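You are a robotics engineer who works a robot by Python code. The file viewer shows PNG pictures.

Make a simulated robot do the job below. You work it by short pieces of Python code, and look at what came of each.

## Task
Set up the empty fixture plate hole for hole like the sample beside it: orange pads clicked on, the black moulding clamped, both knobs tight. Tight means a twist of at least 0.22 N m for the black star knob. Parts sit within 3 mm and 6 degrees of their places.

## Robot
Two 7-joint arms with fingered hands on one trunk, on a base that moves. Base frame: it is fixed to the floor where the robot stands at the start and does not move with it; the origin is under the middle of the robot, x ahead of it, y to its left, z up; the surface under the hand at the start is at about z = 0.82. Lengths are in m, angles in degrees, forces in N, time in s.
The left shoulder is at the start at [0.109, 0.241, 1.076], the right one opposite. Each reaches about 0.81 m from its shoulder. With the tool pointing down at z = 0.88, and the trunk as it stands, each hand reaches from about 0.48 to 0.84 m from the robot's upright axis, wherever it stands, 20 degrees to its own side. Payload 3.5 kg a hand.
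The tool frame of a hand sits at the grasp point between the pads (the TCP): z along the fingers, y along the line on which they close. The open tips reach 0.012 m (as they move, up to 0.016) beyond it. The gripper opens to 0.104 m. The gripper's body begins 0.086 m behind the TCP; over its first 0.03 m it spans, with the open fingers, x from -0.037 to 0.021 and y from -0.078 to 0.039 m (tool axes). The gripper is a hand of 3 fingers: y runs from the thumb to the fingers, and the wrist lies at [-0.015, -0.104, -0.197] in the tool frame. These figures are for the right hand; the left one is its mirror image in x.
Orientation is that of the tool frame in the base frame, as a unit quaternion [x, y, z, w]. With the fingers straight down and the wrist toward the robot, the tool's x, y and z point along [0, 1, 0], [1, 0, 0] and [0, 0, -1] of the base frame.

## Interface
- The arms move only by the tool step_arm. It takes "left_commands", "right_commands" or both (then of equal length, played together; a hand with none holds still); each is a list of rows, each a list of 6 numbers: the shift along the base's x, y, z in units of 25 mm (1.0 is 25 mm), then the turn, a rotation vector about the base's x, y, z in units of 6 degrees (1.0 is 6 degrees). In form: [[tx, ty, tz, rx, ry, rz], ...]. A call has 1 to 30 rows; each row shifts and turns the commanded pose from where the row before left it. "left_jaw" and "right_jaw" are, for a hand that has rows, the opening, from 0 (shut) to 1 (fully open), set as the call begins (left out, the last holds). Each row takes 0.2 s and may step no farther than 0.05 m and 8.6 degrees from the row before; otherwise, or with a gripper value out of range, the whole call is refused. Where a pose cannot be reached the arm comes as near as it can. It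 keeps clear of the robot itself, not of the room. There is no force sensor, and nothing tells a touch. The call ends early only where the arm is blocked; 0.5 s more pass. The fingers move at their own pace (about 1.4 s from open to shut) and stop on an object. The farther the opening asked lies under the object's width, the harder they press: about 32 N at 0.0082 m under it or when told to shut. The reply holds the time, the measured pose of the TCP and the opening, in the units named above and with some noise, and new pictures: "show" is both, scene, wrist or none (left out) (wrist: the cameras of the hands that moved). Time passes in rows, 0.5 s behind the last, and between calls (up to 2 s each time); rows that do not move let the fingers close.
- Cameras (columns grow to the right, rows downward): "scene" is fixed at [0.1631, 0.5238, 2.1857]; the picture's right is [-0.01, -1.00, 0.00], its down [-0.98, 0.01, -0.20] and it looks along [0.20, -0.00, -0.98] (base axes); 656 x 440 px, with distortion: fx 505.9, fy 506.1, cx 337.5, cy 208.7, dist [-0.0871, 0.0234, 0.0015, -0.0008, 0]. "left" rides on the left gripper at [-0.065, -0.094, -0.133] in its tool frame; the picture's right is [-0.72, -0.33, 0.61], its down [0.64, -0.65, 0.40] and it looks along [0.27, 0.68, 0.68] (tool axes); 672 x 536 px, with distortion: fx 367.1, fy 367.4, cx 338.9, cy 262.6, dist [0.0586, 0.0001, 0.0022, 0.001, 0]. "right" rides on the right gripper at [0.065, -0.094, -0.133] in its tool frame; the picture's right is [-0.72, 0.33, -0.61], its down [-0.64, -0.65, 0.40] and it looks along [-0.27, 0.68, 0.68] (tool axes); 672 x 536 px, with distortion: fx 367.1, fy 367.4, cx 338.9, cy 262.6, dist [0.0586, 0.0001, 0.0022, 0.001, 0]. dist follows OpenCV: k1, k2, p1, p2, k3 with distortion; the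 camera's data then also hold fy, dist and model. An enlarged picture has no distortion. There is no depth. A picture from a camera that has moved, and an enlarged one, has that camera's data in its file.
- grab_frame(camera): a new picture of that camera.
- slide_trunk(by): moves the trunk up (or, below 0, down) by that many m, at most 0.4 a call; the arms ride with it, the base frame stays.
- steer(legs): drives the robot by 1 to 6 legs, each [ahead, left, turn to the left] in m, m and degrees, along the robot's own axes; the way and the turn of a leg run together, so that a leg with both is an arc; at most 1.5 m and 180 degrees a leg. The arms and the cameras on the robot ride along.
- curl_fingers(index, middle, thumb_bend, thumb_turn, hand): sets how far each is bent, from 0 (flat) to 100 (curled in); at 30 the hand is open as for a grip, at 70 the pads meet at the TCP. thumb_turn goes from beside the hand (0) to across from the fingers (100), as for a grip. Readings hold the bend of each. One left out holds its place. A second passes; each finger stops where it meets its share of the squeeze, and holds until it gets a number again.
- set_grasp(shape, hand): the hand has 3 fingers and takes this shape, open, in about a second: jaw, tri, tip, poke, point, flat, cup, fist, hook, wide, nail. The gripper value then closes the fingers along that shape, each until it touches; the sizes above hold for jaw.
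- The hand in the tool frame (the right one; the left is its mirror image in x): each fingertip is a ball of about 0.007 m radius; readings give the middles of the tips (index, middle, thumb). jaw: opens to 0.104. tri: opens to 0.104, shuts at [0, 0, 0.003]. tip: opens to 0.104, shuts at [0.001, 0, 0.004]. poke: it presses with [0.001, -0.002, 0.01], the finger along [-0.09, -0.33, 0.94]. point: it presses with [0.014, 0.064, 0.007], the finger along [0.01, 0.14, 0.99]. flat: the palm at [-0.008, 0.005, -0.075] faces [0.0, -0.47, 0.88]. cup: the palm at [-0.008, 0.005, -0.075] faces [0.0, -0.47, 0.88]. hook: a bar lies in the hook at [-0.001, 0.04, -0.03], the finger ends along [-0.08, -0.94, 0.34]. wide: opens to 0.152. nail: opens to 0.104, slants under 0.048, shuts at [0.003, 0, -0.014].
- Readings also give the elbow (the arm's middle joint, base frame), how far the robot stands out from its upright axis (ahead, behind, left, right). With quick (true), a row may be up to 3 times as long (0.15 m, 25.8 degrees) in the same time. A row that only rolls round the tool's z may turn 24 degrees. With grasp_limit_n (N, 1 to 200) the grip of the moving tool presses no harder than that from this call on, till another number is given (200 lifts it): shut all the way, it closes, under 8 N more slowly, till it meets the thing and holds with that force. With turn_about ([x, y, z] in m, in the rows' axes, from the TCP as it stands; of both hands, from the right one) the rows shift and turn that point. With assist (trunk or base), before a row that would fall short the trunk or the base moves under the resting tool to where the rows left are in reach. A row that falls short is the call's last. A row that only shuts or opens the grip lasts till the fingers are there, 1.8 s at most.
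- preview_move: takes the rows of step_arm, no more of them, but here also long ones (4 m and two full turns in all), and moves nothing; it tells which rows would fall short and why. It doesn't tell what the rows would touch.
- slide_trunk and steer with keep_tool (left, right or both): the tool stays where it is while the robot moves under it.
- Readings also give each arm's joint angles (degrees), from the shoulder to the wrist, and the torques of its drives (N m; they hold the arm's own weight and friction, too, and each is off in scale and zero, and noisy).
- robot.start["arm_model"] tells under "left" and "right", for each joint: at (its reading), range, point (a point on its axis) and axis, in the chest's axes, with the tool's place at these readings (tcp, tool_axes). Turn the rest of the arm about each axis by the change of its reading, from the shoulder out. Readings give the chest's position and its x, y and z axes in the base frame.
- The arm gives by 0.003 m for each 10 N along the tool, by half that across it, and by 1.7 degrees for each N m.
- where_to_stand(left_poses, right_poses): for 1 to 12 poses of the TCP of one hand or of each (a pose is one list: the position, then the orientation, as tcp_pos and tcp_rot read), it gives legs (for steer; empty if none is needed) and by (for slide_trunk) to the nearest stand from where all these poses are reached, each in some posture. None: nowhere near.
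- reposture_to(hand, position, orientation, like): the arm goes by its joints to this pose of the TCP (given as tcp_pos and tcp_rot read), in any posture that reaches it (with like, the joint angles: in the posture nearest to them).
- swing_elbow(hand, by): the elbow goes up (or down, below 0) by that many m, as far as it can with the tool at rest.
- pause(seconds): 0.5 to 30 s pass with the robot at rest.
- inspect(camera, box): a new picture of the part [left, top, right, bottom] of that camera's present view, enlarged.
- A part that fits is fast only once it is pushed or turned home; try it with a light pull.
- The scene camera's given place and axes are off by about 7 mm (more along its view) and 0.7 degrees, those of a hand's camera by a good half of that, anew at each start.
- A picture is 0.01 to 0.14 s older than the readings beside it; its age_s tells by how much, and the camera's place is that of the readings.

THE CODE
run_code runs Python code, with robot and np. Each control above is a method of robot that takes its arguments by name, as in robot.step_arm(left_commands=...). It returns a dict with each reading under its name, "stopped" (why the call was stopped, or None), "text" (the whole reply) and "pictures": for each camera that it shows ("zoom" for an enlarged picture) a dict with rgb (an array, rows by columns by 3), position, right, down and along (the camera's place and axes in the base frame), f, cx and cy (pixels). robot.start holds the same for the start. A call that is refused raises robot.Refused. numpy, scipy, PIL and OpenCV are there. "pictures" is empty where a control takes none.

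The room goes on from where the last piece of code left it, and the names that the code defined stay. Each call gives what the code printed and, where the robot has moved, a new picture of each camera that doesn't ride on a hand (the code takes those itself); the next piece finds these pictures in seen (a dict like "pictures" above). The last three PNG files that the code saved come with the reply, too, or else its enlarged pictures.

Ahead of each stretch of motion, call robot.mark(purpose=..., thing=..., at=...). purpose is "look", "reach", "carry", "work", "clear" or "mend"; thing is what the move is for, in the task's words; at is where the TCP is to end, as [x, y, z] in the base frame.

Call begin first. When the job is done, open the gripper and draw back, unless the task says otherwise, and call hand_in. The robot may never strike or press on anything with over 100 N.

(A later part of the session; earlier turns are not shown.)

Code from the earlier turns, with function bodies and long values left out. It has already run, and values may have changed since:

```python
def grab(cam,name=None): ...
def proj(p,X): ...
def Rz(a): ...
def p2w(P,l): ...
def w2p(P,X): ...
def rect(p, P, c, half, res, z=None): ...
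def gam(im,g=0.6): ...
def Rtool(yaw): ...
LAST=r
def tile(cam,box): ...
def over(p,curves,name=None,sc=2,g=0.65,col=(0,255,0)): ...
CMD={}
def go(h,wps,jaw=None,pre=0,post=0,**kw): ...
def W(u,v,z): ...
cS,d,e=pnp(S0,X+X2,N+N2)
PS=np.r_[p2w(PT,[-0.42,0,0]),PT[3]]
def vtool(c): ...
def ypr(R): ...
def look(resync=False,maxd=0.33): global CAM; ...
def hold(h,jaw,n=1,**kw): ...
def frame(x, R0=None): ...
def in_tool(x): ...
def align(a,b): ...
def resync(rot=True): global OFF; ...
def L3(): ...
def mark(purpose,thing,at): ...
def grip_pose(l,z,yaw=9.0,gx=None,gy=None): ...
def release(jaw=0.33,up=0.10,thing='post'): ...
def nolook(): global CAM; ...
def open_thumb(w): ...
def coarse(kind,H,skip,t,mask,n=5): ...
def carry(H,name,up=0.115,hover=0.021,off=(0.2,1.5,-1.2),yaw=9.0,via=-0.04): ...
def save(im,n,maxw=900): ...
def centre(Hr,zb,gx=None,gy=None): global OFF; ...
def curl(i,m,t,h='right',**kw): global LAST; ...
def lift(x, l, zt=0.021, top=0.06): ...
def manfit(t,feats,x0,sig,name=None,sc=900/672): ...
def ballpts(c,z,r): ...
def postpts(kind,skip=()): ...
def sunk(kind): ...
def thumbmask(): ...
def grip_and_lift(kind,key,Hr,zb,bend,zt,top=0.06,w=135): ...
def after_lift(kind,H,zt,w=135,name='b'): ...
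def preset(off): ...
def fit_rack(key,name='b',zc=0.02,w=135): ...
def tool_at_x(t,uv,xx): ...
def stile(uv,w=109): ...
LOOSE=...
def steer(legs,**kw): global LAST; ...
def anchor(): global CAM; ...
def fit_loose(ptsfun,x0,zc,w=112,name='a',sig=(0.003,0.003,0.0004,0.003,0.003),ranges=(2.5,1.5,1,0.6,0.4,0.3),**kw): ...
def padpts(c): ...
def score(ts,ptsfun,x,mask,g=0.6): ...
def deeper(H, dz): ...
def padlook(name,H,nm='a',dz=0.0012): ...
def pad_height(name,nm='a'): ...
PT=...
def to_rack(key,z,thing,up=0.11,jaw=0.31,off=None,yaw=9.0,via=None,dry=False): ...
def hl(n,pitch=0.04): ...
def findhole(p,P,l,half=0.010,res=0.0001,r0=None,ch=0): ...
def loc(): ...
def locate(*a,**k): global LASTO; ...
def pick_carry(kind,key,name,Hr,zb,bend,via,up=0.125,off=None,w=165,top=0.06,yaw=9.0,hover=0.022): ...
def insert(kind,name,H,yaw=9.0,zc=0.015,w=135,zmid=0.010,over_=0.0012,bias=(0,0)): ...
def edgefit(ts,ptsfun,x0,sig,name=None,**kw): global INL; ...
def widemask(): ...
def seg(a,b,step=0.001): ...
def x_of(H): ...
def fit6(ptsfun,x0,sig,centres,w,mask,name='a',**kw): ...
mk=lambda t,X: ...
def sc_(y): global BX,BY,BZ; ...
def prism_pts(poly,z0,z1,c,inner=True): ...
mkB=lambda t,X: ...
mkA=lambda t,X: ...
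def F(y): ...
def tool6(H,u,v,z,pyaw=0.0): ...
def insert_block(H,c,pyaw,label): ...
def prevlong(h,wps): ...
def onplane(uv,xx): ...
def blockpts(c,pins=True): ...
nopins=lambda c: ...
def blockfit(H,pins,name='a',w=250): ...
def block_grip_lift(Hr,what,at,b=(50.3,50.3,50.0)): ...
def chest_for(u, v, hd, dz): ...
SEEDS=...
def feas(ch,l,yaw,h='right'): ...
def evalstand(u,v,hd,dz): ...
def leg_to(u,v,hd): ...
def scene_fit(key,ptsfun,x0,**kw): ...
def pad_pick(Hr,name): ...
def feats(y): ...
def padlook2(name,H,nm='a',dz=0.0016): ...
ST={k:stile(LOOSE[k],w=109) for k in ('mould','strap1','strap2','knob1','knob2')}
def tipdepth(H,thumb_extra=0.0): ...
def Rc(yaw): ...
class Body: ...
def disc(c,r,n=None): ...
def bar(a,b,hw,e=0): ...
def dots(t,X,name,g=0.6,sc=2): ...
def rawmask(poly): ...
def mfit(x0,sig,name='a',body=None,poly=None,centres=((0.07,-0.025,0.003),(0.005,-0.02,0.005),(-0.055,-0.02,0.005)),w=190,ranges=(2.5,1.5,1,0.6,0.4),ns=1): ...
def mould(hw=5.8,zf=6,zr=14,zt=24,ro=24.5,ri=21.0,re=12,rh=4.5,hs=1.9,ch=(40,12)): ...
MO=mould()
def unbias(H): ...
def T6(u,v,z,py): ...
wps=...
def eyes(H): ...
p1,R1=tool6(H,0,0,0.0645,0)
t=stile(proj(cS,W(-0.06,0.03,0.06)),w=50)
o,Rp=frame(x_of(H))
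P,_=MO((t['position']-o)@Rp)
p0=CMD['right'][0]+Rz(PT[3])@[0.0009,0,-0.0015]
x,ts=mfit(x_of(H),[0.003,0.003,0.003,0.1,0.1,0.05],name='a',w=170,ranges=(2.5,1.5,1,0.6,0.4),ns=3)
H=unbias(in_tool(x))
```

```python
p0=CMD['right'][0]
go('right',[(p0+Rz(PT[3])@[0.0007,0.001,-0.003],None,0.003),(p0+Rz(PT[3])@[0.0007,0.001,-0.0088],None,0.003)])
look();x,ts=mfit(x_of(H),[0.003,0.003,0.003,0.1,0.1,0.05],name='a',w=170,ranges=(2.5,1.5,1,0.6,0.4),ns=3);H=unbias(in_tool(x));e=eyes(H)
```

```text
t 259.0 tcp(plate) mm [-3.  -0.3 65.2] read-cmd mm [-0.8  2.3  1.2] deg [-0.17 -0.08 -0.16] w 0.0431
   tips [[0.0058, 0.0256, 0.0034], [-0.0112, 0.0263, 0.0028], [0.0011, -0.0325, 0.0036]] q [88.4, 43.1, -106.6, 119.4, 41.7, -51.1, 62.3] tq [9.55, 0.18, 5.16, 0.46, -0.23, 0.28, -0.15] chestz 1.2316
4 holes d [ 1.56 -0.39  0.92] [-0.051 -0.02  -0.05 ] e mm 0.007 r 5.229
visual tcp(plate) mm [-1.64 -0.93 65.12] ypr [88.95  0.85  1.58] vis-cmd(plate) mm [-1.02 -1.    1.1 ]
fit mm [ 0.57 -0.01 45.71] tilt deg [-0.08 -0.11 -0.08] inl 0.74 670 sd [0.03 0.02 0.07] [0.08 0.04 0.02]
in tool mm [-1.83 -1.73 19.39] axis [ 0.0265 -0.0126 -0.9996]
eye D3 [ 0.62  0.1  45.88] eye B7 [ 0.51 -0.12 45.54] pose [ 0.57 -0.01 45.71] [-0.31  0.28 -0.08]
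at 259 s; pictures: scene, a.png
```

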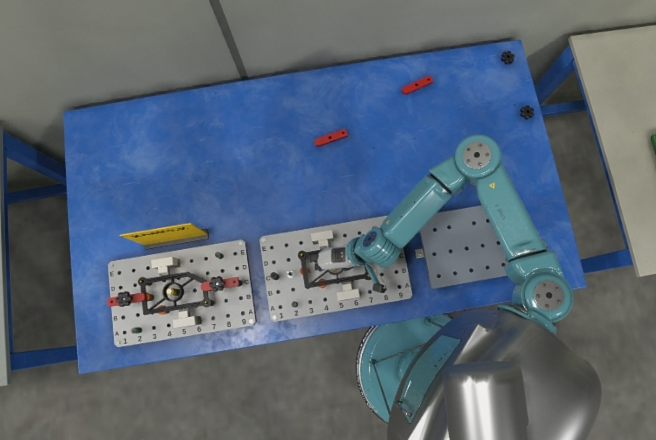

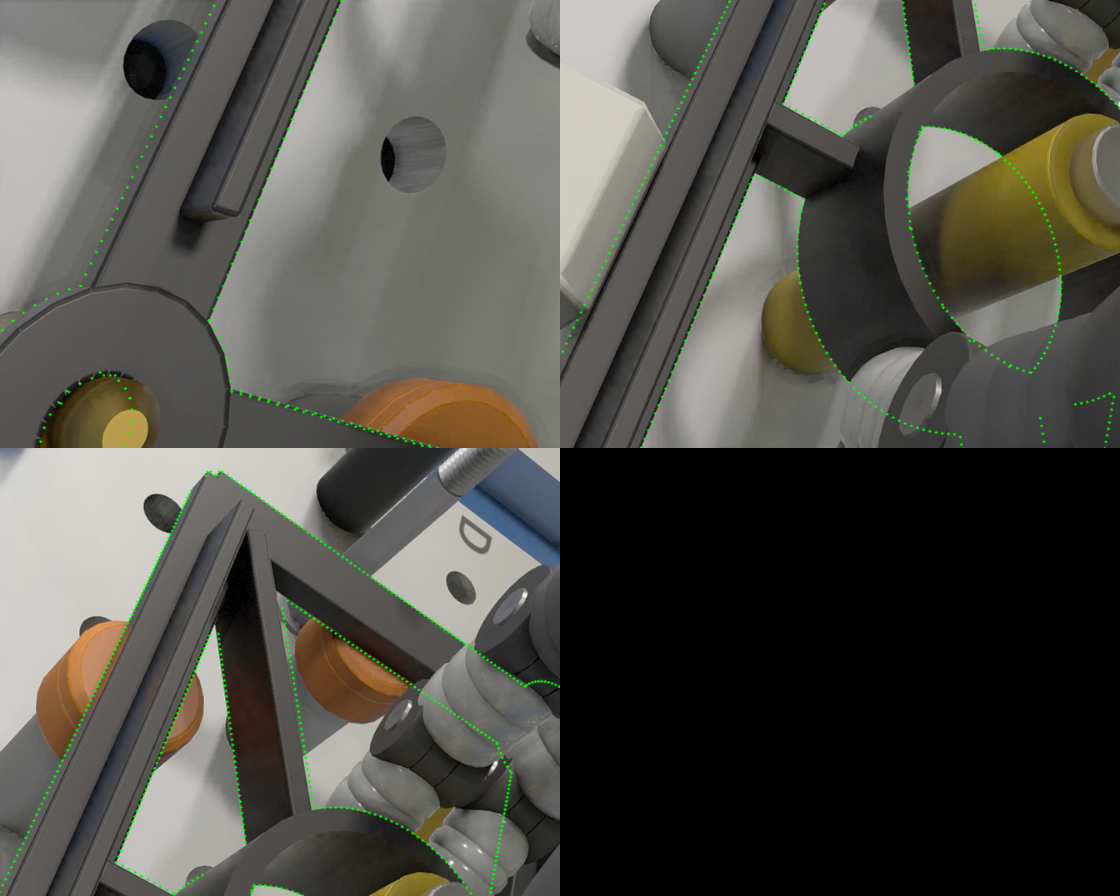

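```python
ims=[]
for k,c in (('strap1',(0.049,0.366)),('strap2',(0.324,0.484))):
    t=stile(LOOSE[k],w=55);ST[k+'z']=t
    im,U,V=rect(t,PT,[c[0],c[1],-0.008],(0.06,0.03),0.000125);ims.append(gam(im,0.7))
save(np.vstack(ims),'a',maxw=1000)
ims=[]
for c in (-0.12,0.12):
    t=stile(proj(cS,p2w(PS,[c,0,0.064])),w=55)
    im,U,V=rect(t,PS,[c,0,0.064],(0.06,0.03),0.000125);ims.append(gam(im,0.6))
save(np.vstack(ims),'b',maxw=1000)
pl=grab('left');u=proj(pl,p2w(PS,[0.12,0,0.06]));print(u)
t=tile('left',[u[0]-56,u[1]-45,u[0]+56,u[1]+45]);over(t,[],'c',g=0.6)
```

```text
[607.2777 131.9241]
at 259 s; pictures: a.png, b.png, c.png
```

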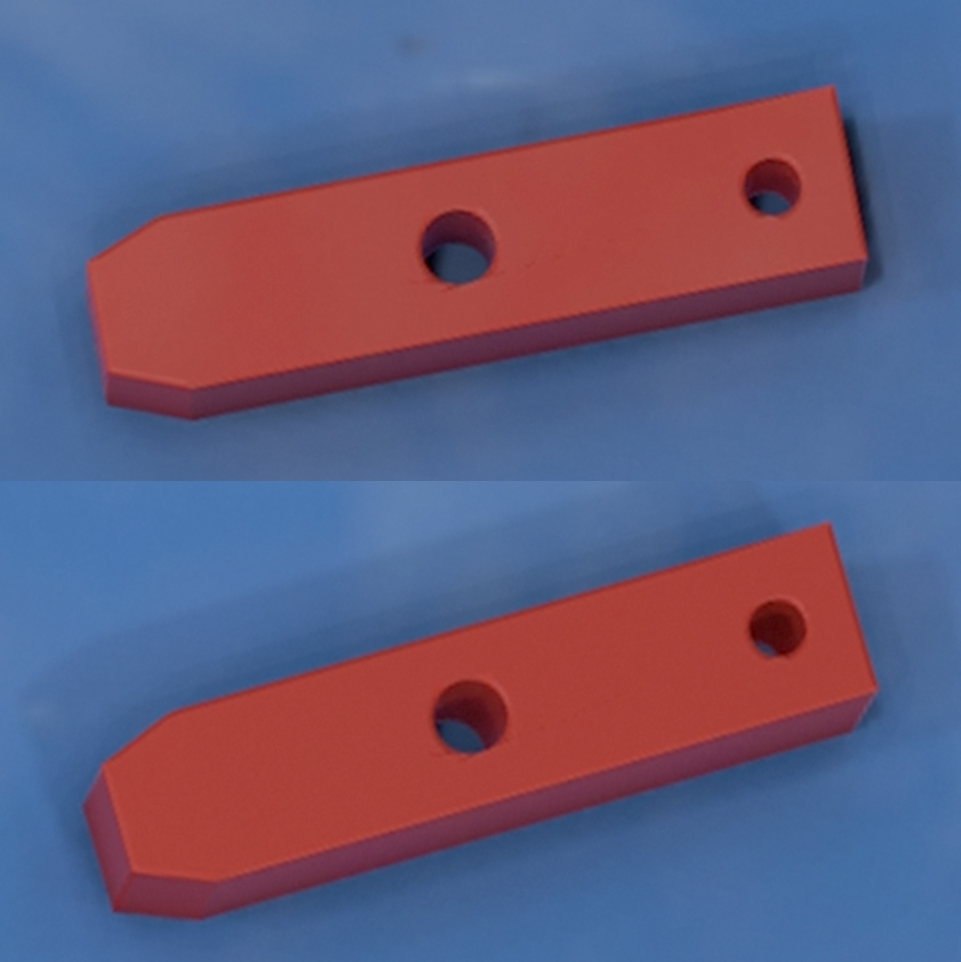

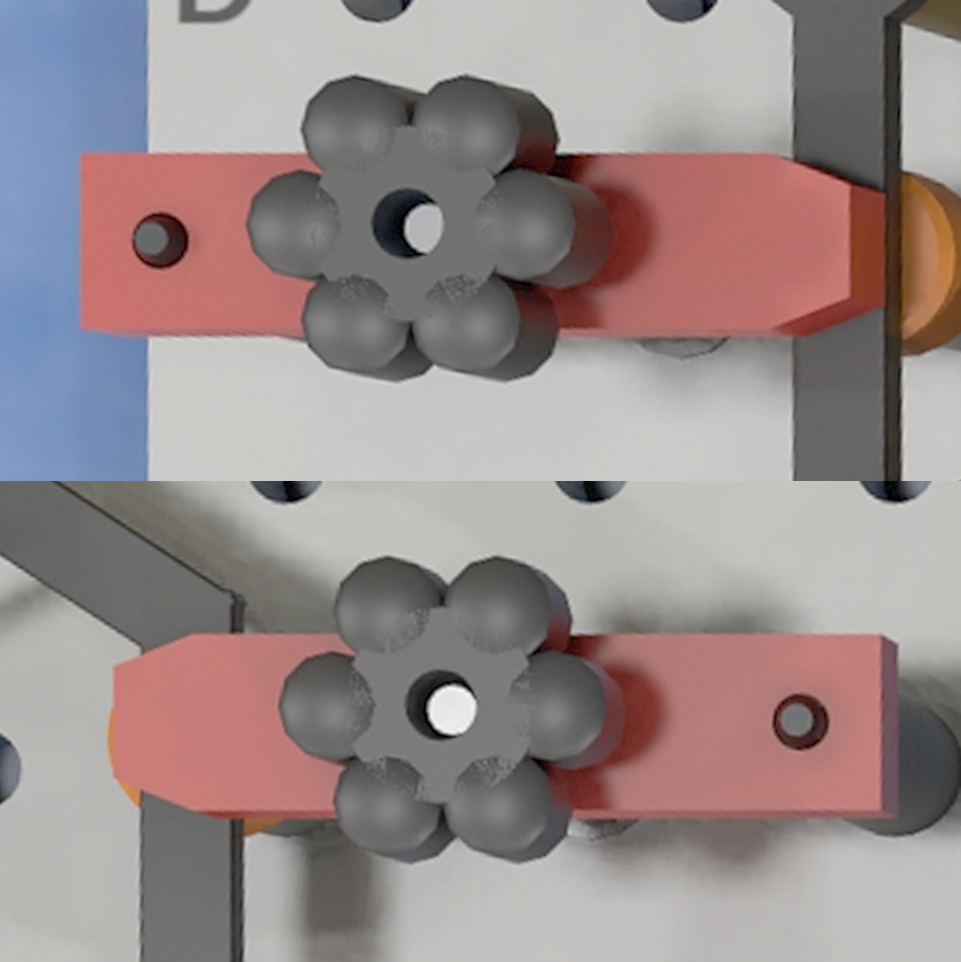

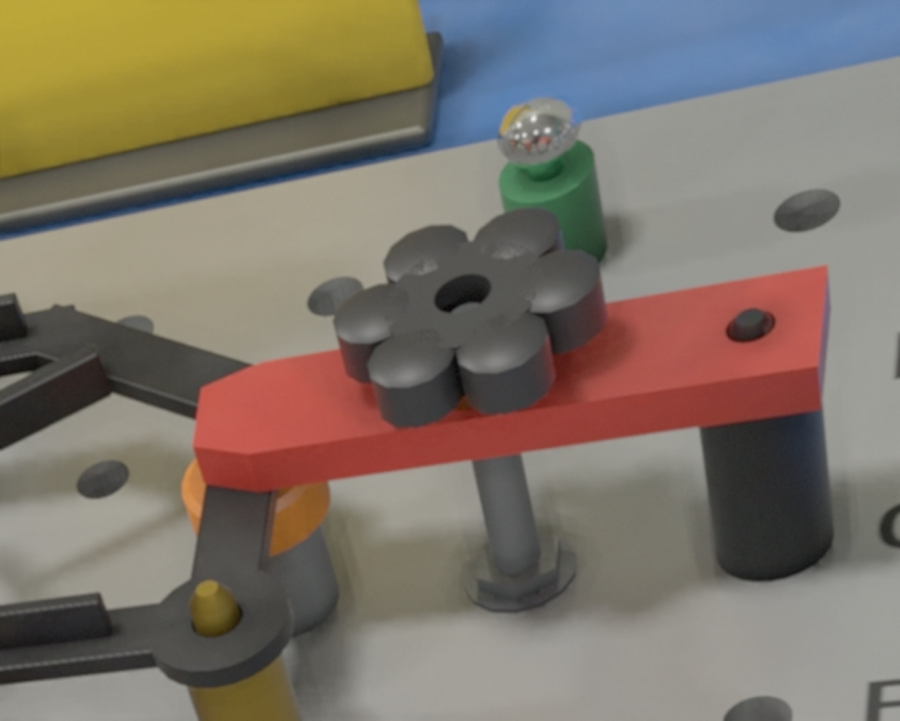

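```python
print(SEEDS)
am=robot.start['arm_model']['right'];print(am)
print(LAST['robot x, y, heading'],LAST['chest position'],LAST['stands out'])
req={'s1':((0.046,0.365,-0.007),(19.8,)),'s2':((0.323,0.485,-0.007),(24.9,)),'C8':((0.12,0,0.065),(9,)),'C8h':((0.12,0,0.11),(9,)),'C2':((-0.12,0,0.065),(189,)),'C2h':((-0.12,0,0.11),(189,)),'k2':((0.625,0.35,0.0),None),'k1':((0.609,0.528,0.0),None)}
evalstand(0.254,-0.378,55.7,0.15)
```

```text
[[80, 50, -95, 90, 60, -50, 30], [80, 70, -100, 70, 120, -60, -80], [80, 40, -100, 90, 40, -85, 110], [30, 50, -20, 80, 55, -55, 0], [90, 30, -110, 110, 130, -60, -120]]
{'at': [134.55, 0.51, -62.53, 78.75, 76.83, -115.17, 73.61], 'range': [[-66.0, 170.0], [-23.0, 147.0], [-147.0, 147.0], [2.0, 144.0], [-164.0, 164.0], [-115.0, 115.0], [-172.0, 172.0]], 'point': [[0.02, -0.1735, 0.0], [0.02, -0.2405, 0.0], [0.0845, -0.2413, 0.0635], [0.2258, -0.2177, 0.2212], [0.2323, -0.1455, 0.2805], [0.1996, 0.0189, 0.3684], [0.2425, 0.0188, 0.3341]], 'axis': [[0.0, -1.0, 0.0], [0.7015, 0.0, -0.7127], [0.7126, -0.0088, 0.7015], [-0.6253, -0.4612, 0.6295], [-0.1728, 0.8684, 0.4647], [0.5984, -0.2822, 0.7498], [0.7815, -0.0003, -0.6239]], 'slides': [False, False, False, False, False, False, False], 'tcp': [0.3498, 0.0339, 0.2034], 'tool_axes': [[0.0003, 1.0, -0.0002], [0.9686, -0.0002, 0.2487], [0.2487, -0.0002, -0.9686]]}
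[-0.0455, 0.2175, 55.7] [-0.0221, 0.2503, 1.2316] [0.509, 0.24, 0.586, 0.494]
(0.254, -0.378, 55.7, 0.15) sh [ 0.38 -0.16]  s1:44/55 s2:x/58 C8:7/27 C8h:5/26 C2:x/58 C2h:x/58 k2:49/50 k1:x/65
at 259 s; pictures: none, as the robot has not moved
```

```python
def dists(u,v,hd,dz):
    cp,cR=chest_for(u,v,hd,dz);sh=cp+cR@[0.02,-0.2405,0];out={}
    shp=w2p(PT,sh)
    for k,(l,ys) in req.items():
        y=ys[0] if ys else np.degrees(np.arctan2(l[1]-shp[1],l[0]-shp[0]))-81
        out[k]=np.linalg.norm(W(*l)+Rtool(y)@[-0.015,-0.104,-0.197]-sh)
    return out,shp
for dz in (0.15,0.1,0.05,0.0):
  for (u,v,hd) in ((0.254,-0.378,55.7),(0.254,-0.378,65),(0.254,-0.378,75),(0.30,-0.378,75),(0.30,-0.378,85),(0.2,-0.378,55.7)):
    evalstand(u,v,hd,dz)
```

```text
(0.254, -0.378, 55.7, 0.15) sh [ 0.38 -0.16]  s1:44/55 s2:x/58 C8:7/27 C8h:5/26 C2:x/58 C2h:x/58 k2:49/50 k1:x/65
(0.254, -0.378, 65, 0.15) sh [ 0.34 -0.15]  s1:60/52 s2:32/57 C8:1/24 C8h:x/22 C2:28/55 C2h:26/54 k2:33/50 k1:x/65
(0.254, -0.378, 75, 0.15) sh [ 0.3  -0.13]  s1:63/49 s2:26/56 C8:x/20 C8h:x/18 C2:34/50 C2h:31/50 k2:30/51 k1:x/65
(0.3, -0.378, 75, 0.15) sh [ 0.34 -0.13]  s1:61/51 s2:41/56 C8:2/24 C8h:x/22 C2:29/54 C2h:27/54 k2:25/49 k1:x/63
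(0.3, -0.378, 85, 0.15) sh [ 0.3  -0.13]  s1:64/49 s2:36/56 C8:x/21 C8h:x/18 C2:35/51 C2h:32/50 k2:25/51 k1:x/65
(0.2, -0.378, 55.7, 0.15) sh [ 0.32 -0.16]  s1:58/53 s2:x/58 C8:x/23 C8h:x/21 C2:27/54 C2h:25/53 k2:50/52 k1:x/67
(0.254, -0.378, 55.7, 0.1) sh [ 0.36 -0.15]  s1:53/52 s2:41/55 C8:2/24 C8h:0/23 C2:22/56 C2h:19/56 k2:40/48 k1:x/63
(0.254, -0.378, 65, 0.1) sh [ 0.33 -0.14]  s1:53/49 s2:49/54 C8:x/20 C8h:x/19 C2:27/52 C2h:25/52 k2:34/48 k1:x/63
(0.254, -0.378, 75, 0.1) sh [ 0.28 -0.13]  s1:57/46 s2:38/54 C8:x/16 C8h:x/15 C2:32/48 C2h:29/47 k2:18/50 k1:x/64
(0.3, -0.378, 75, 0.1) sh [ 0.33 -0.13]  s1:54/48 s2:54/53 C8:x/20 C8h:x/19 C2:28/52 C2h:26/51 k2:25/47 k1:x/62
(0.3, -0.378, 85, 0.1) sh [ 0.28 -0.13]  s1:58/46 s2:45/54 C8:x/16 C8h:x/15 C2:33/48 C2h:30/47 k2:24/50 k1:x/64
(0.2, -0.378, 55.7, 0.1) sh [ 0.31 -0.15]  s1:54/49 s2:39/56 C8:x/19 C8h:x/18 C2:27/51 C2h:24/51 k2:41/50 k1:x/65
(0.254, -0.378, 55.7, 0.05) sh [ 0.35 -0.14]  s1:46/49 s2:54/53 C8:x/22 C8h:x/22 C2:21/54 C2h:18/54 k2:32/46 k1:x/61
(0.254, -0.378, 65, 0.05) sh [ 0.31 -0.13]  s1:47/46 s2:57/52 C8:x/18 C8h:x/17 C2:26/50 C2h:23/50 k2:26/47 k1:x/62
(0.254, -0.378, 75, 0.05) sh [ 0.27 -0.12]  s1:50/44 s2:44/52 C8:x/13 C8h:x/13 C2:30/46 C2h:27/46 k2:27/49 k1:x/63
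(0.3, -0.378, 75, 0.05) sh [ 0.31 -0.12]  s1:48/46 s2:47/52 C8:x/18 C8h:x/18 C2:27/50 C2h:24/50 k2:22/46 k1:x/61
(0.3, -0.378, 85, 0.05) sh [ 0.27 -0.12]  s1:51/44 s2:35/52 C8:x/13 C8h:x/13 C2:31/46 C2h:27/46 k2:23/49 k1:x/63
(0.2, -0.378, 55.7, 0.05) sh [ 0.3  -0.14]  s1:47/47 s2:52/54 C8:x/16 C8h:x/16 C2:26/49 C2h:23/49 k2:33/49 k1:x/63
(0.254, -0.378, 55.7, 0.0) sh [ 0.34 -0.13]  s1:40/47 s2:63/52 C8:x/20 C8h:x/21 C2:20/52 C2h:17/53 k2:26/45 k1:x/60
(0.254, -0.378, 65, 0.0) sh [ 0.3  -0.12]  s1:40/44 s2:51/51 C8:x/16 C8h:x/17 C2:24/48 C2h:21/49 k2:18/46 k1:x/61
(0.254, -0.378, 75, 0.0) sh [ 0.25 -0.11]  s1:44/41 s2:37/51 C8:x/12 C8h:x/13 C2:27/44 C2h:23/45 k2:29/49 k1:x/63
(0.3, -0.378, 75, 0.0) sh [ 0.3  -0.11]  s1:42/44 s2:40/50 C8:x/16 C8h:x/17 C2:25/48 C2h:21/49 k2:16/46 k1:x/61
(0.3, -0.378, 85, 0.0) sh [ 0.25 -0.12]  s1:45/42 s2:29/52 C8:x/12 C8h:x/13 C2:27/44 C2h:23/45 k2:20/49 k1:x/63
(0.2, -0.378, 55.7, 0.0) sh [ 0.29 -0.13]  s1:41/44 s2:60/52 C8:x/15 C8h:x/16 C2:24/48 C2h:20/48 k2:26/48 k1:x/62
at 259 s; pictures: none, as the robot has not moved
```

```python
SPOLY=np.array([(-46,-7),(-36.5,-11),(50,-11),(50,11),(-36.5,11),(-46,7)])/1000
def strappts(c,holes=(0,0.04)):
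    P,T=prism_pts(SPOLY,0.0001,0.0119,c,inner=True)
    for x0,r in((0,0.0046),(0.04,0.00355)):
        if x0 not in holes: continue
        a=np.linspace(0,2*np.pi,int(r*7000),endpoint=False);P=np.vstack([P,np.c_[x0+r*np.cos(a),r*np.sin(a),np.full(len(a),0.0118)]]);T=np.vstack([T,np.c_[-np.sin(a),np.cos(a),0*a]])
    return P,T
sg=[0.003,0.003,0.0001,0.001,0.001,0.05]
xs1=edgefit(ST['strap1z'],strappts,[0.0461,0.3652,-0.02,0,0,np.radians(10.8)],sg,ranges=(1,0.6,0.4),ns=1,name='a')
xs2=edgefit(ST['strap2z'],strappts,[0.3227,0.4846,-0.02,0,0,np.radians(15.9)],sg,ranges=(1,0.6,0.4),ns=1,name='b')
CMD['right']=list(vtool(CAM)) if False else CMD['right']
l=L3();ys=9+np.degrees(xs1[5]);pg,Rg=grip_pose(xs1,0.012,ys,gx=-0.001,gy=0)
wps=[(W(l[0],l[1],0.112),None,0.02),(W(l[0]+0.005,l[1]+0.05,0.125),Rtool(80),0.04),(W(0.04,0.30,0.08),ys+3,0.045),(pg+[0,0,0.025],Rg,0.03),(pg,Rg,0.015)]
prevlong('right',wps+[(pg-[0,0,0.02],None),(pg+[0,0,0.06],None),(W(0.10,0.10,0.115),12),(W(0.12,0,0.115),9),(W(0.12,0,0.063),9),(W(0.12,0,0.11),9)])
```

```text
fit mm [ 46.26 365.19 -20.  ] tilt deg [ 0.07  0.   10.92] inl 0.92 438 sd [0.02 0.04 0.1 ] [0.05 0.06 0.03]
fit mm [322.77 484.69 -20.06] tilt deg [ 0.11  0.12 16.12] inl 0.9 438 sd [0.03 0.05 0.1 ] [0.05 0.05 0.03]
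every row is in reach
right fingertips at the last pose, as now bent (base frame): [[0.33, 0.421, 0.946], [0.334, 0.405, 0.947], [0.274, 0.407, 0.946]]
at 259 s; pictures: scene, a.png, b.png
```

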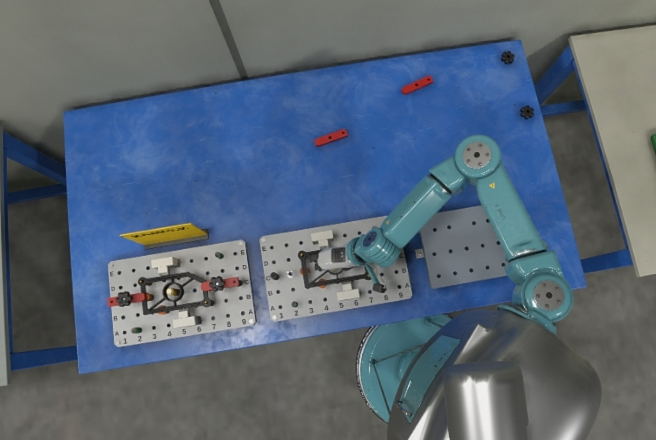

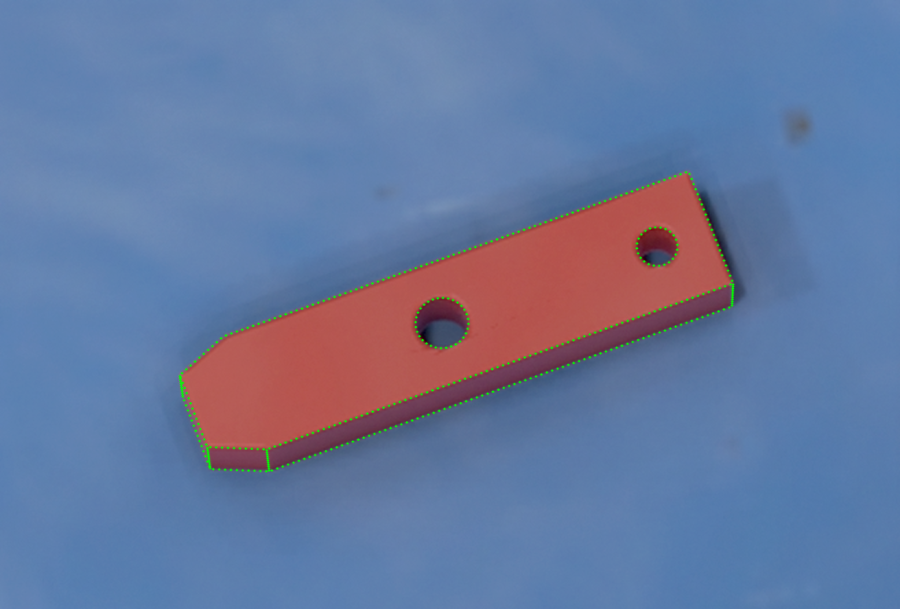

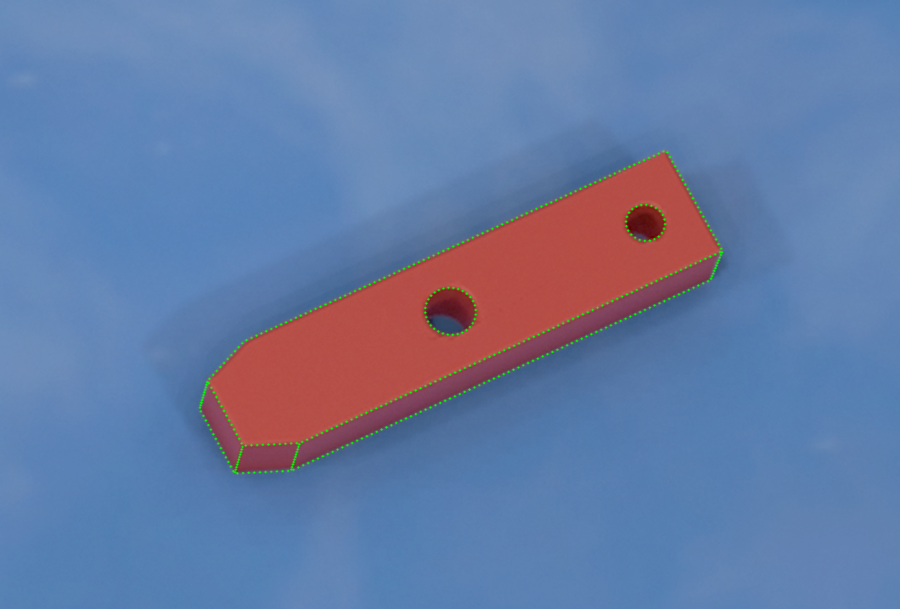

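```python
mark('clear','black moulding',W(l[0],l[1],0.112))
hold('right',0.58,n=2)
go('right',wps[:1],quiet=True)
look();x,ts=mfit([0,0,0.0458,0,0,0],[0.003,0.003,0.003,0.1,0.1,0.05],name=None,w=170,ranges=(1.5,1,0.6,0.4),ns=1)
if np.linalg.norm(x[:3]-[0,0,0.0458])<0.0015:
    mark('reach','red strap for C8',pg-[0,0,0.0187])
    go('right',wps[1:],jaw=0.36)
    def sfit(x0,sig,name='a',centres=((-0.022,0,0.006),(0.015,0,0.006)),w=135,ranges=(2.5,1.5,1,0.6,0.4,0.3),pts=strappts,**kw):
        return fit6(pts,x0,sig,centres,w,thumbmask(),name=name,ranges=ranges,**kw)
    nolook();x=sfit(xs1,[0.003,0.003,0.0007,0.004,0.004,0.03]);Hr=in_tool(x)
```

```text
t 260.5 tcp(plate) mm [-3.4 -1.5 64.3] read-cmd mm [-2.   2.5  0.3] deg [-0.17 -0.08 -0.16] w 0.0593
   tips [[0.007, 0.0366, 0.0042], [-0.0107, 0.0372, 0.0039], [0.0005, -0.039, 0.003]] q [88.3, 43.0, -106.6, 119.3, 41.7, -51.1, 62.4] tq [11.1, 0.57, 5.56, 1.68, -0.29, 0.36, -0.03] chestz 1.2315
5 holes d [ 1.46 -1.22  1.34] [-0.025  0.014  0.069] e mm 0.014 r 5.211
visual tcp(plate) mm [ -0.63  -0.2  113.43] ypr [88.93  0.9   1.61] vis-cmd(plate) mm [-0.01 -0.27  1.43]
fit mm [ 0.37  0.06 45.34] tilt deg [-0.07  0.07  0.03] inl 0.72 1017 sd [0.02 0.02 0.05] [0.06 0.03 0.02]
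t 264.9 tcp(plate) mm [ 41.9 364.2  14. ] read-cmd mm [-1.3  3.2  2. ] deg [-0.03  0.16  0.03] w 0.038
   tips [[0.0058, 0.0255, 0.0048], [-0.0111, 0.0256, 0.0041], [0.0003, -0.0255, 0.004]] q [80.5, 34.8, -99.0, 49.6, 53.9, -49.8, 71.8] tq [14.49, 1.97, 3.92, -0.59, -0.37, 0.11, -0.02] chestz 1.2313
read tcp(plate) mm [ 42.88 364.8   13.61] ypr [19.94  0.06  0.  ] read-cmd(plate) [-2.4  -0.2   1.61]
fit mm [ 44.39 365.14 -19.69] tilt deg [ 0.33 -0.15 10.77] inl 0.96 351 sd [0.04 0.1  0.13] [0.12 0.15 0.1 ]
in tool mm [-1.54  0.09 33.29] axis [ 0.0036 -0.0061 -1.    ]
at 265 s; pictures: scene, a.png
```

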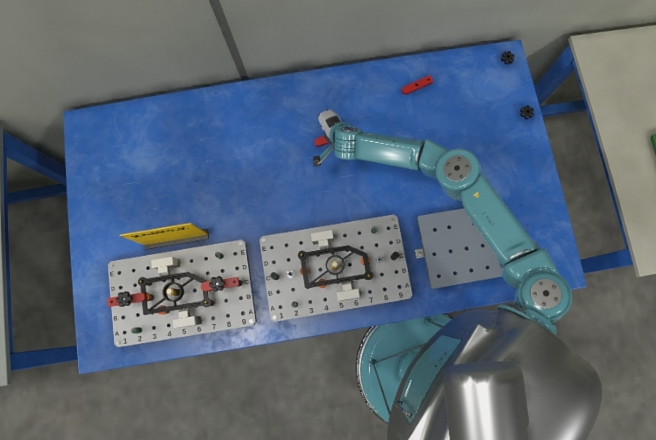

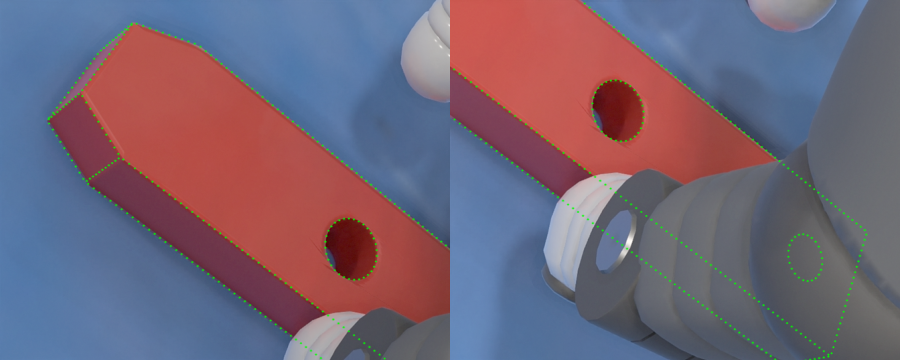

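```python
def strap_pick(Hr,x,label,at):
    d=CMD['right'][1]@(Hr[0]-[-0.0005,0,0.0136]);p1=CMD['right'][0]+d
    # square the hand to the strap
    xa=Hr[1][:,0];dy=np.arctan2(xa[1],-xa[0]);R1=Rz(dy)@CMD['right'][1];print('dyaw',np.degrees(dy))
    go('right',[(p1+[0,0,0.011],R1,0.008),(p1,None,0.006)],quiet=True)
    nolook();x=sfit(x,[0.003,0.003,0.001,0.004,0.004,0.03],name=None);Hr=in_tool(x);print('yaw in tool',np.degrees(np.arctan2(Hr[1][1,0],-Hr[1][0,0])))
    if abs(Hr[0][1])>0.0018 or abs(Hr[0][0])>0.003 or not 0.0123<Hr[0][2]<0.0146:
        d=CMD['right'][1]@(Hr[0]-[Hr[0][0]*0.5,0,0.0135]);go('right',[(CMD['right'][0]+d,None,0.004)],quiet=True)
        nolook();x=sfit(x,[0.003,0.003,0.001,0.004,0.004,0.03],name=None);Hr=in_tool(x)
    curl(63.3,63.3,64.0)
    mark('carry',label,at)
    p0=CMD['right'][0];go('right',[(p0+[0,0,0.012],None,0.008),(p0+[0,0,0.05],None,0.025)])
    nolook();x=sfit(x_of(Hr),[0.003,0.003,0.003,0.15,0.15,0.08],name='b');return in_tool(x)
H=strap_pick(Hr,x,'red strap onto the stud in C8 and the black post in C9',W(0.12,0,0.0655))
```

```text
dyaw -0.16194629056558857
read tcp(plate) mm [ 42.79 363.96  -7.11] ypr [19.86  0.1  -0.03] read-cmd(plate) [-3.49 -1.32  0.58]
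fit mm [ 43.7  365.25 -20.4 ] tilt deg [ 0.52 -0.17 10.68] inl 0.97 352 sd [0.04 0.1  0.12] [0.12 0.15 0.11]
in tool mm [-1.13  1.12 13.29] axis [ 0.004  -0.0101 -0.9999]
yaw in tool -0.18693886914589525
t 267.0 tcp(plate) mm [ 43.  364.6  -6. ] read-cmd mm [-1.2  3.2  1.7] deg [-0.03  0.16  0.19] w 0.0184
   tips [[0.0057, 0.0159, 0.0053], [-0.0112, 0.0157, 0.0041], [0.0009, -0.0162, 0.0027]] q [78.1, 32.9, -98.7, 45.9, 53.3, -47.4, 71.7] tq [13.59, 1.47, 3.36, -0.71, -0.28, 0.23, -0.08] chestz 1.2313
   bend [62.0, 63.0, 64.0, 100.0] None
t 268.2 tcp(plate) mm [ 43.8 364.5  43.8] read-cmd mm [-1.1  2.4  1.5] deg [-0.03  0.16  0.19] w 0.0183
   tips [[0.0057, 0.0159, 0.0053], [-0.0112, 0.0157, 0.0041], [0.0009, -0.0162, 0.0027]] q [84.6, 37.9, -100.1, 55.9, 54.6, -53.6, 72.8] tq [15.11, 1.78, 4.66, -0.41, -0.48, 0.2, -0.01] chestz 1.2308
read tcp(plate) mm [ 43.72 363.9   43.49] ypr [19.85  0.05  0.  ] read-cmd(plate) [-2.57 -1.38  1.18]
fit mm [ 45.1  364.28  29.91] tilt deg [-0.49 -1.78  9.56] inl 0.81 304 sd [0.04 0.12 0.13] [0.16 0.18 0.14]
in tool mm [-1.43  0.12 13.58] axis [ 0.0289  0.0134 -0.9995]
at 268 s; pictures: scene, b.png
```

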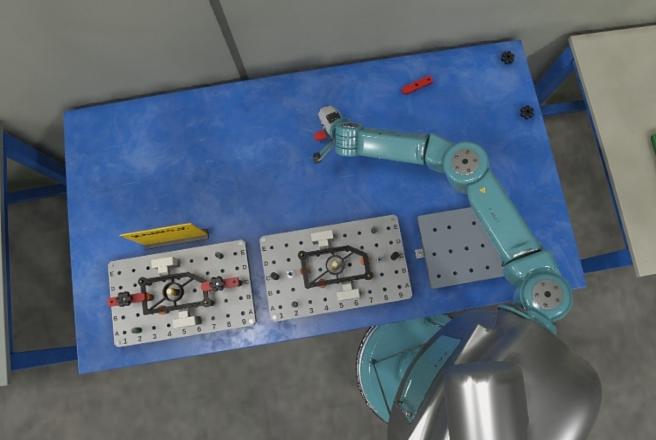

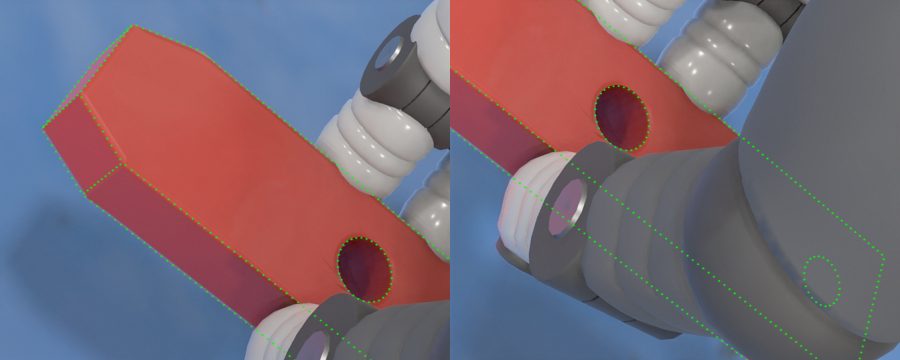

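```python
CMD['right']=list(vtool(CAM))
wps=[(*T6(0.055,0.31,0.075,8),0.04),(*T6(0.105,0.08,0.098,1),0.045),(*T6(0.12,0.0,0.096,0),0.03),(*T6(0.12,0,0.087,0),0.008)]
go('right',wps)
def slook(H,c,pyaw,name='a',pts=strappts):
    look();x=sfit(x_of(H),[0.002,0.002,0.002,0.1,0.1,0.05],name=name,pts=pts);H=in_tool(x);o,Rp=frame(x);s=np.cos(np.radians(pyaw))
    e=[w2p(PT,o+Rp@[a,0,0])-[c+s*a,0,0] for a in(0,0.04,-0.04)];print('stud hole',np.round(e[0]*1000,2),'heel hole',np.round(e[1]*1000,2),'nose',np.round(e[2]*1000,2));return H,e
H,e=slook(H,0.12,0)
```

```text
t 271.0 tcp(plate) mm [119.7  -0.3 101. ] read-cmd mm [ 0.1 -0.7  0.4] deg [-0.43  0.09  0.01] w 0.0184
   tips [[0.0057, 0.0159, 0.0053], [-0.0112, 0.0157, 0.0041], [0.0009, -0.0162, 0.0027]] q [97.0, 32.2, -114.7, 138.9, 54.9, -107.5, 155.2] tq [9.13, 0.46, 4.48, 0.61, -0.36, -0.43, -0.1] chestz 1.2325
7 holes d [ 0.12 -0.99 -0.95] [ 0.002  0.04  -0.067] e mm 0.014 r 5.263
visual tcp(plate) mm [120.15  -0.21 100.25] ypr [10.23 -0.62  1.48] vis-cmd(plate) mm [ 1.18  0.12 -0.36]
fit mm [120.98  -0.05  86.5 ] tilt deg [-0.57 -0.23 -0.42] inl 0.89 305 sd [0.04 0.1  0.12] [0.14 0.18 0.14]
in tool mm [-1.18 -0.01 13.73] axis [ 0.0296  0.0208 -0.9993]
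stud hole [ 0.98 -0.05 86.5 ] heel hole [ 0.97 -0.34 86.66] nose [ 0.98  0.25 86.33]
at 271 s; pictures: scene, a.png
```

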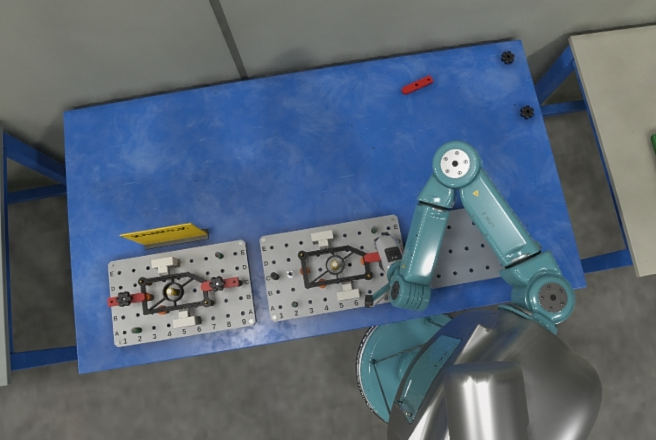

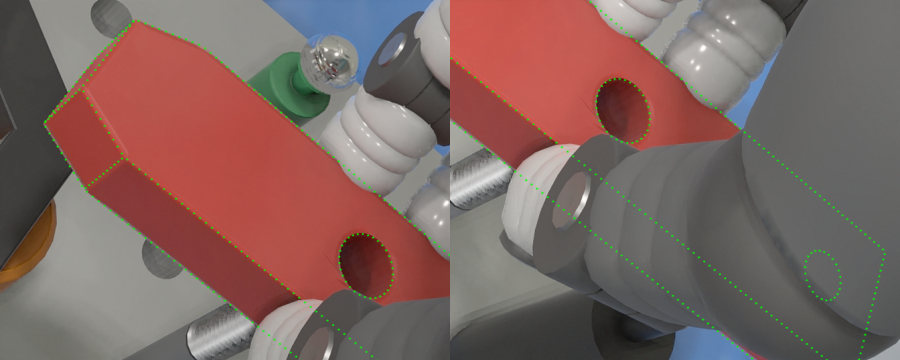

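```python
R1=Rz(np.radians(0.35))@CMD['right'][1]
go('right',[(CMD['right'][0]+Rz(PT[3])@[-0.0007,0,-0.0042],R1,0.002)],quiet=True)
H,e=slook(H,0.12,0)
if np.linalg.norm(e[0][:2])<0.0011:
    go('right',[(CMD['right'][0]+Rz(PT[3])@[-0.4*e[0][0],-0.4*e[0][1],0.0695-e[0][2]],None,0.003)])
    H,e=slook(H,0.12,0)
```

```text
7 holes d [-0.53 -1.24  0.74] [-0.035  0.049  0.053] e mm 0.017 r 5.267
visual tcp(plate) mm [119.41   0.18  95.66] ypr [10.29 -0.56  1.46] vis-cmd(plate) mm [ 1.13  0.51 -0.75]
fit mm [120.23   0.32  81.93] tilt deg [-0.65 -0.27 -0.37] inl 0.87 304 sd [0.04 0.1  0.12] [0.14 0.18 0.13]
in tool mm [-1.17 -0.01 13.71] axis [ 0.03    0.0212 -0.9993]
stud hole [ 0.23  0.32 81.93] heel hole [ 0.22  0.07 82.12] nose [ 0.23  0.58 81.74]
t 273.1 tcp(plate) mm [119.1   0.3  83.9] read-cmd mm [ 0.9 -0.8 -0.1] deg [-0.27  0.1  -0.25] w 0.0184
   tips [[0.0057, 0.0159, 0.0053], [-0.0112, 0.0157, 0.0041], [0.0009, -0.0162, 0.0027]] q [94.8, 31.9, -116.4, 137.4, 51.8, -106.6, 155.3] tq [9.69, 1.0, 3.79, 1.31, -0.03, -0.59, -0.07] chestz 1.2325
8 holes d [-0.17 -1.61  0.36] [-0.013 -0.028 -0.03 ] e mm 0.016 r 5.268
visual tcp(plate) mm [120.35   0.09  83.85] ypr [10.29 -0.6   1.46] vis-cmd(plate) mm [ 2.16  0.55 -0.13]
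fit mm [120.86   0.18  70.21] tilt deg [-0.72  0.16 -0.48] inl 0.88 309 sd [0.04 0.09 0.12] [0.14 0.18 0.14]
in tool mm [-0.86 -0.06 13.62] axis [ 0.0224  0.0229 -0.9995]
stud hole [ 0.86  0.18 70.21] heel hole [ 0.86 -0.15 70.11] nose [ 0.86  0.52 70.32]
at 273 s; pictures: scene, a.png
```

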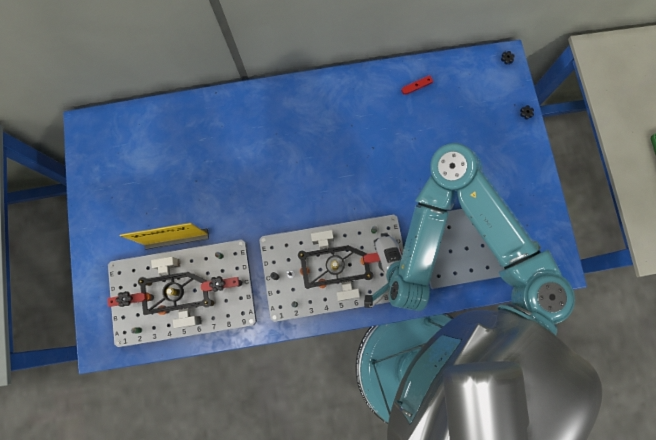

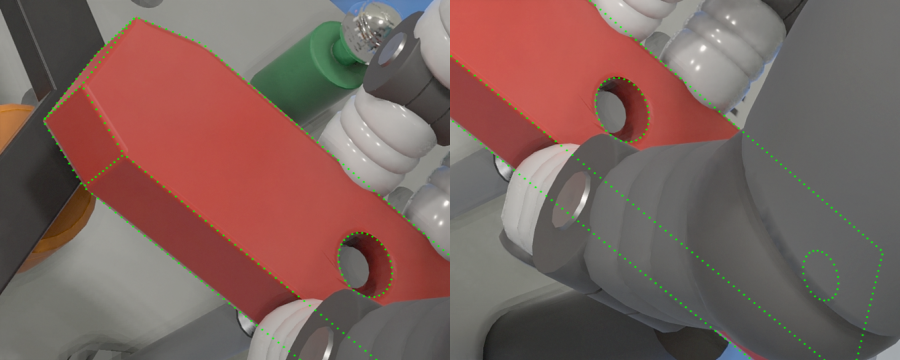

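```python
def sunkstrap(c): return strappts(c,holes=())
p0=CMD['right'][0]
go('right',[(p0+Rz(PT[3])@[-0.0009,0,-0.002],None,0.003),(p0+Rz(PT[3])@[-0.0009,0,-0.0095],None,0.003)])
H,e=slook(H,0.12,0)
if abs(e[1][2]-e[2][2])<0.003 and e[0][2]<0.0622:
    go('right',[(CMD['right'][0]+Rz(PT[3])@[-0.5*e[0][0],-0.5*e[0][1],0.0513-e[0][2]],None,0.003)])
    H,e=slook(H,0.12,0)
```

```text
t 274.2 tcp(plate) mm [117.8  -0.4  75.1] read-cmd mm [ 0.1 -0.5  0.6] deg [-0.27  0.1  -0.25] w 0.0184
   tips [[0.0057, 0.0159, 0.0053], [-0.0112, 0.0157, 0.0041], [0.0009, -0.0162, 0.0027]] q [93.4, 31.3, -117.2, 136.2, 50.2, -106.1, 155.5] tq [9.77, -0.1, 4.4, 1.3, -0.35, -0.48, -0.09] chestz 1.2325
8 holes d [-0.18 -0.09  0.63] [-0.01   0.017  0.055] e mm 0.014 r 5.266
visual tcp(plate) mm [118.89  -0.4   73.76] ypr [10.29 -0.55  1.45] vis-cmd(plate) mm [ 1.61  0.05 -0.72]
fit mm [119.68  -0.24  59.96] tilt deg [-0.73 -0.16 -0.3 ] inl 0.85 304 sd [0.04 0.1  0.13] [0.13 0.18 0.14]
in tool mm [-1.14  0.01 13.78] axis [ 0.0278  0.0225 -0.9994]
stud hole [-0.32 -0.24 59.96] heel hole [-0.32 -0.45 60.08] nose [-0.32 -0.04 59.84]
t 275.4 tcp(plate) mm [117.  -0.  66.] read-cmd mm [0.3 0.4 0.2] deg [-0.27  0.1   0.07] w 0.0184
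   tips [[0.0057, 0.0159, 0.0053], [-0.0112, 0.0157, 0.0041], [0.0009, -0.0162, 0.0027]] q [92.5, 31.1, -118.2, 135.4, 48.4, -105.5, 155.2] tq [9.78, 0.64, 3.72, 1.36, -0.35, -0.14, -0.1] chestz 1.2325
7 holes d [-1.23 -1.24  0.76] [-0.043  0.078 -0.034] e mm 0.009 r 5.248
visual tcp(plate) mm [118.47   0.23  65.46] ypr [10.62 -0.66  1.45] vis-cmd(plate) mm [ 1.03  0.57 -0.36]
fit mm [119.49   0.34  52.35] tilt deg [-0.33 -0.34 -0.08] inl 0.82 297 sd [0.04 0.11 0.13] [0.14 0.18 0.14]
in tool mm [-1.35 -0.07 13.08] axis [ 0.031   0.0175 -0.9994]
stud hole [-0.51  0.34 52.35] heel hole [-0.51  0.29 52.59] nose [-0.51  0.4  52.12]
at 275 s; pictures: scene, a.png
```

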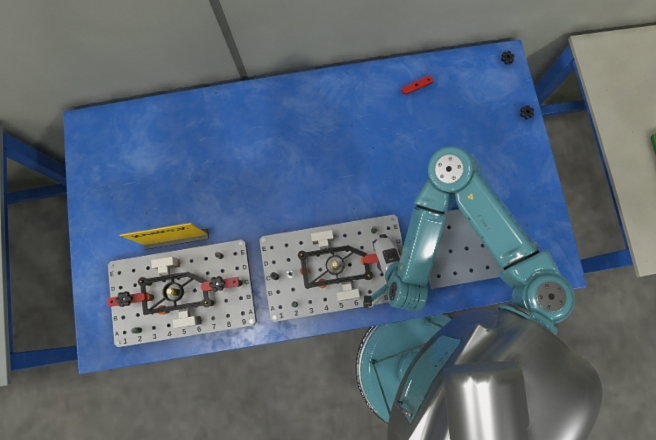

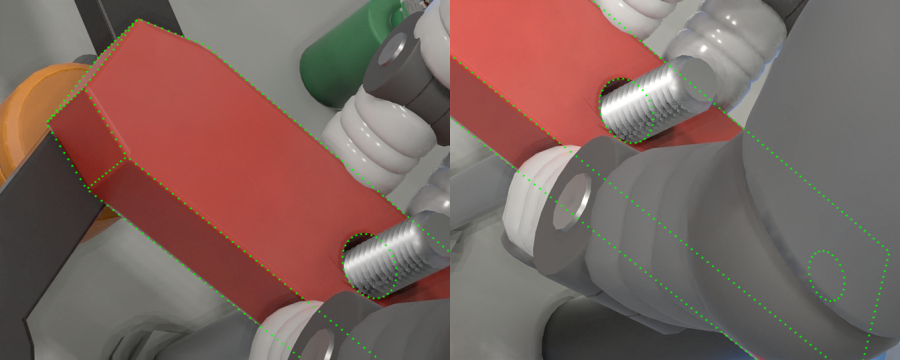

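```python
def yawrange(u,v,hd,dz,l):
    ch=chest_for(u,v,hd,dz);s=''
    for y in range(-60,260,20):
        m,d=feas(ch,l,y);s+=' %d:%s'%(y,'%d'%m if m>=0 else '.')
    print((u,v,hd,dz),l,s)
for dz in (0.15,0.09,0.03):
    yawrange(0.254,-0.378,55.7,dz,(-0.12,0,0.085));yawrange(0.254,-0.378,55.7,dz,(0.12,0,0.085))
for st in ((0.40,-0.378,55.7,0.09),(0.45,-0.378,55.7,0.09),(0.45,-0.378,70,0.09),(0.40,-0.378,55.7,0.03)):
    evalstand(*st);yawrange(*st,(0.12,0,0.085))
```

```text
(0.254, -0.378, 55.7, 0.15) (-0.12, 0, 0.085)  -60:. -40:. -20:7 0:12 20:15 40:24 60:36 80:46 100:48 120:48 140:43 160:35 180:23 200:. 220:. 240:.
(0.254, -0.378, 55.7, 0.15) (0.12, 0, 0.085)  -60:13 -40:2 -20:. 0:4 20:3 40:. 60:. 80:0 100:4 120:12 140:20 160:27 180:35 200:31 220:22 240:17
(0.254, -0.378, 55.7, 0.09) (-0.12, 0, 0.085)  -60:. -40:2 -20:7 0:12 20:16 40:21 60:31 80:39 100:43 120:50 140:47 160:40 180:27 200:14 220:. 240:.
(0.254, -0.378, 55.7, 0.09) (0.12, 0, 0.085)  -60:11 -40:4 -20:. 0:3 20:. 40:. 60:. 80:. 100:. 120:4 140:12 160:20 180:26 200:28 220:20 240:15
(0.254, -0.378, 55.7, 0.03) (-0.12, 0, 0.085)  -60:. -40:3 -20:9 0:13 20:16 40:20 60:28 80:34 100:37 120:44 140:49 160:38 180:25 200:14 220:. 240:.
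(0.254, -0.378, 55.7, 0.03) (0.12, 0, 0.085)  -60:7 -40:6 -20:. 0:. 20:. 40:. 60:. 80:. 100:. 120:. 140:7 160:14 180:21 200:25 220:17 240:14
(0.4, -0.378, 55.7, 0.09) sh [ 0.51 -0.15]  s1:x/61 s2:31/57 C8:12/38 C8h:15/37 C2:x/69 C2h:x/69 k2:43/42 k1:x/59
(0.4, -0.378, 55.7, 0.09) (0.12, 0, 0.085)  -60:. -40:. -20:9 0:13 20:14 40:16 60:17 80:17 100:21 120:28 140:37 160:45 180:33 200:22 220:15 240:8
(0.45, -0.378, 55.7, 0.09) sh [ 0.56 -0.15]  s1:x/64 s2:x/58 C8:13/42 C8h:14/42 C2:x/73 C2h:x/73 k2:44/42 k1:x/58
(0.45, -0.378, 55.7, 0.09) (0.12, 0, 0.085)  -60:. -40:7 -20:11 0:13 20:15 40:18 60:28 80:28 100:32 120:39 140:49 160:43 180:30 200:18 220:9 240:1
(0.45, -0.378, 70, 0.09) sh [ 0.5  -0.13]  s1:x/59 s2:46/55 C8:10/36 C8h:12/36 C2:x/67 C2h:x/67 k2:30/41 k1:x/57
(0.45, -0.378, 70, 0.09) (0.12, 0, 0.085)  -60:3 -40:. -20:4 0:11 20:11 40:16 60:14 80:14 100:17 120:24 140:32 160:42 180:37 200:25 220:16 240:10
(0.4, -0.378, 55.7, 0.03) sh [ 0.49 -0.14]  s1:x/58 s2:51/54 C8:15/35 C8h:15/36 C2:x/67 C2h:x/67 k2:35/40 k1:30/57
(0.4, -0.378, 55.7, 0.03) (0.12, 0, 0.085)  -60:1 -40:0 -20:9 0:15 20:15 40:17 60:13 80:12 100:16 120:23 140:32 160:41 180:31 200:20 220:13 240:6
at 275 s; pictures: none, as the robot has not moved
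```

```python
l=L3();ys=9+np.degrees(xs2[5]);pg,Rg=grip_pose(xs2,0.098,ys,gx=-0.0005,gy=0)
wps=[(W(l[0],l[1],0.103),None,0.02),(W(l[0]+0.015,l[1]+0.05,0.115),11,0.04),(pg,Rg,0.045)]
prevlong('right',wps)
mark('clear','red strap on C8',W(l[0],l[1],0.103));hold('right',0.36,n=2)
go('right',wps[:1],quiet=True)
look();x=sfit([0.12,0,0.052,0,0,0],[0.002,0.002,0.002,0.1,0.1,0.05],name='a',pts=sunkstrap)
if np.linalg.norm(x[:3]-[0.12,0,0.052])<0.0015:
    mark('reach','red strap for C2',grip_pose(xs2,-0.0064,ys)[0])
    go('right',wps[1:])
    r=robot.slide_trunk(by=-0.08);LAST=r;print(r['stopped'],r['chest position'],r['left_tcp_pos']);anchor()
    x=sfit(xs2,[0.004,0.004,0.001,0.004,0.004,0.03],name='b',ranges=(4,2.5,1.5,1,0.6,0.4,0.3));Hr=in_tool(x)
```

```text
every row is in reach
right fingertips at the last pose, as now bent (base frame): [[0.83, 0.297, 0.932], [0.837, 0.282, 0.933], [0.803, 0.279, 0.934]]
t 276.2 tcp(plate) mm [118.8  -0.3  64.7] read-cmd mm [ 0.3 -1.4 -1.1] deg [-0.27  0.1   0.07] w 0.0217
   tips [[0.006, 0.0202, 0.0039], [-0.0117, 0.0207, 0.0038], [0.0003, -0.02, 0.0027]] q [92.4, 31.1, -118.2, 135.3, 48.2, -105.4, 155.1] tq [9.59, -0.03, 3.95, 1.49, -0.31, -0.53, -0.06] chestz 1.2325
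9 holes d [-0.11 -0.78  1.04] [0.083 0.017 0.072] e mm 0.015 r 5.259
visual tcp(plate) mm [117.66  -0.57 102.42] ypr [10.76 -0.61  1.49] vis-cmd(plate) mm [ 0.21 -0.23 -0.58]
fit mm [119.68   1.53  50.66] tilt deg [ 0.78 -0.2  -0.05] inl 0.94 310 sd [0.04 0.11 0.18] [0.11 0.2  0.12]
at 277 s; pictures: scene, a.png
```

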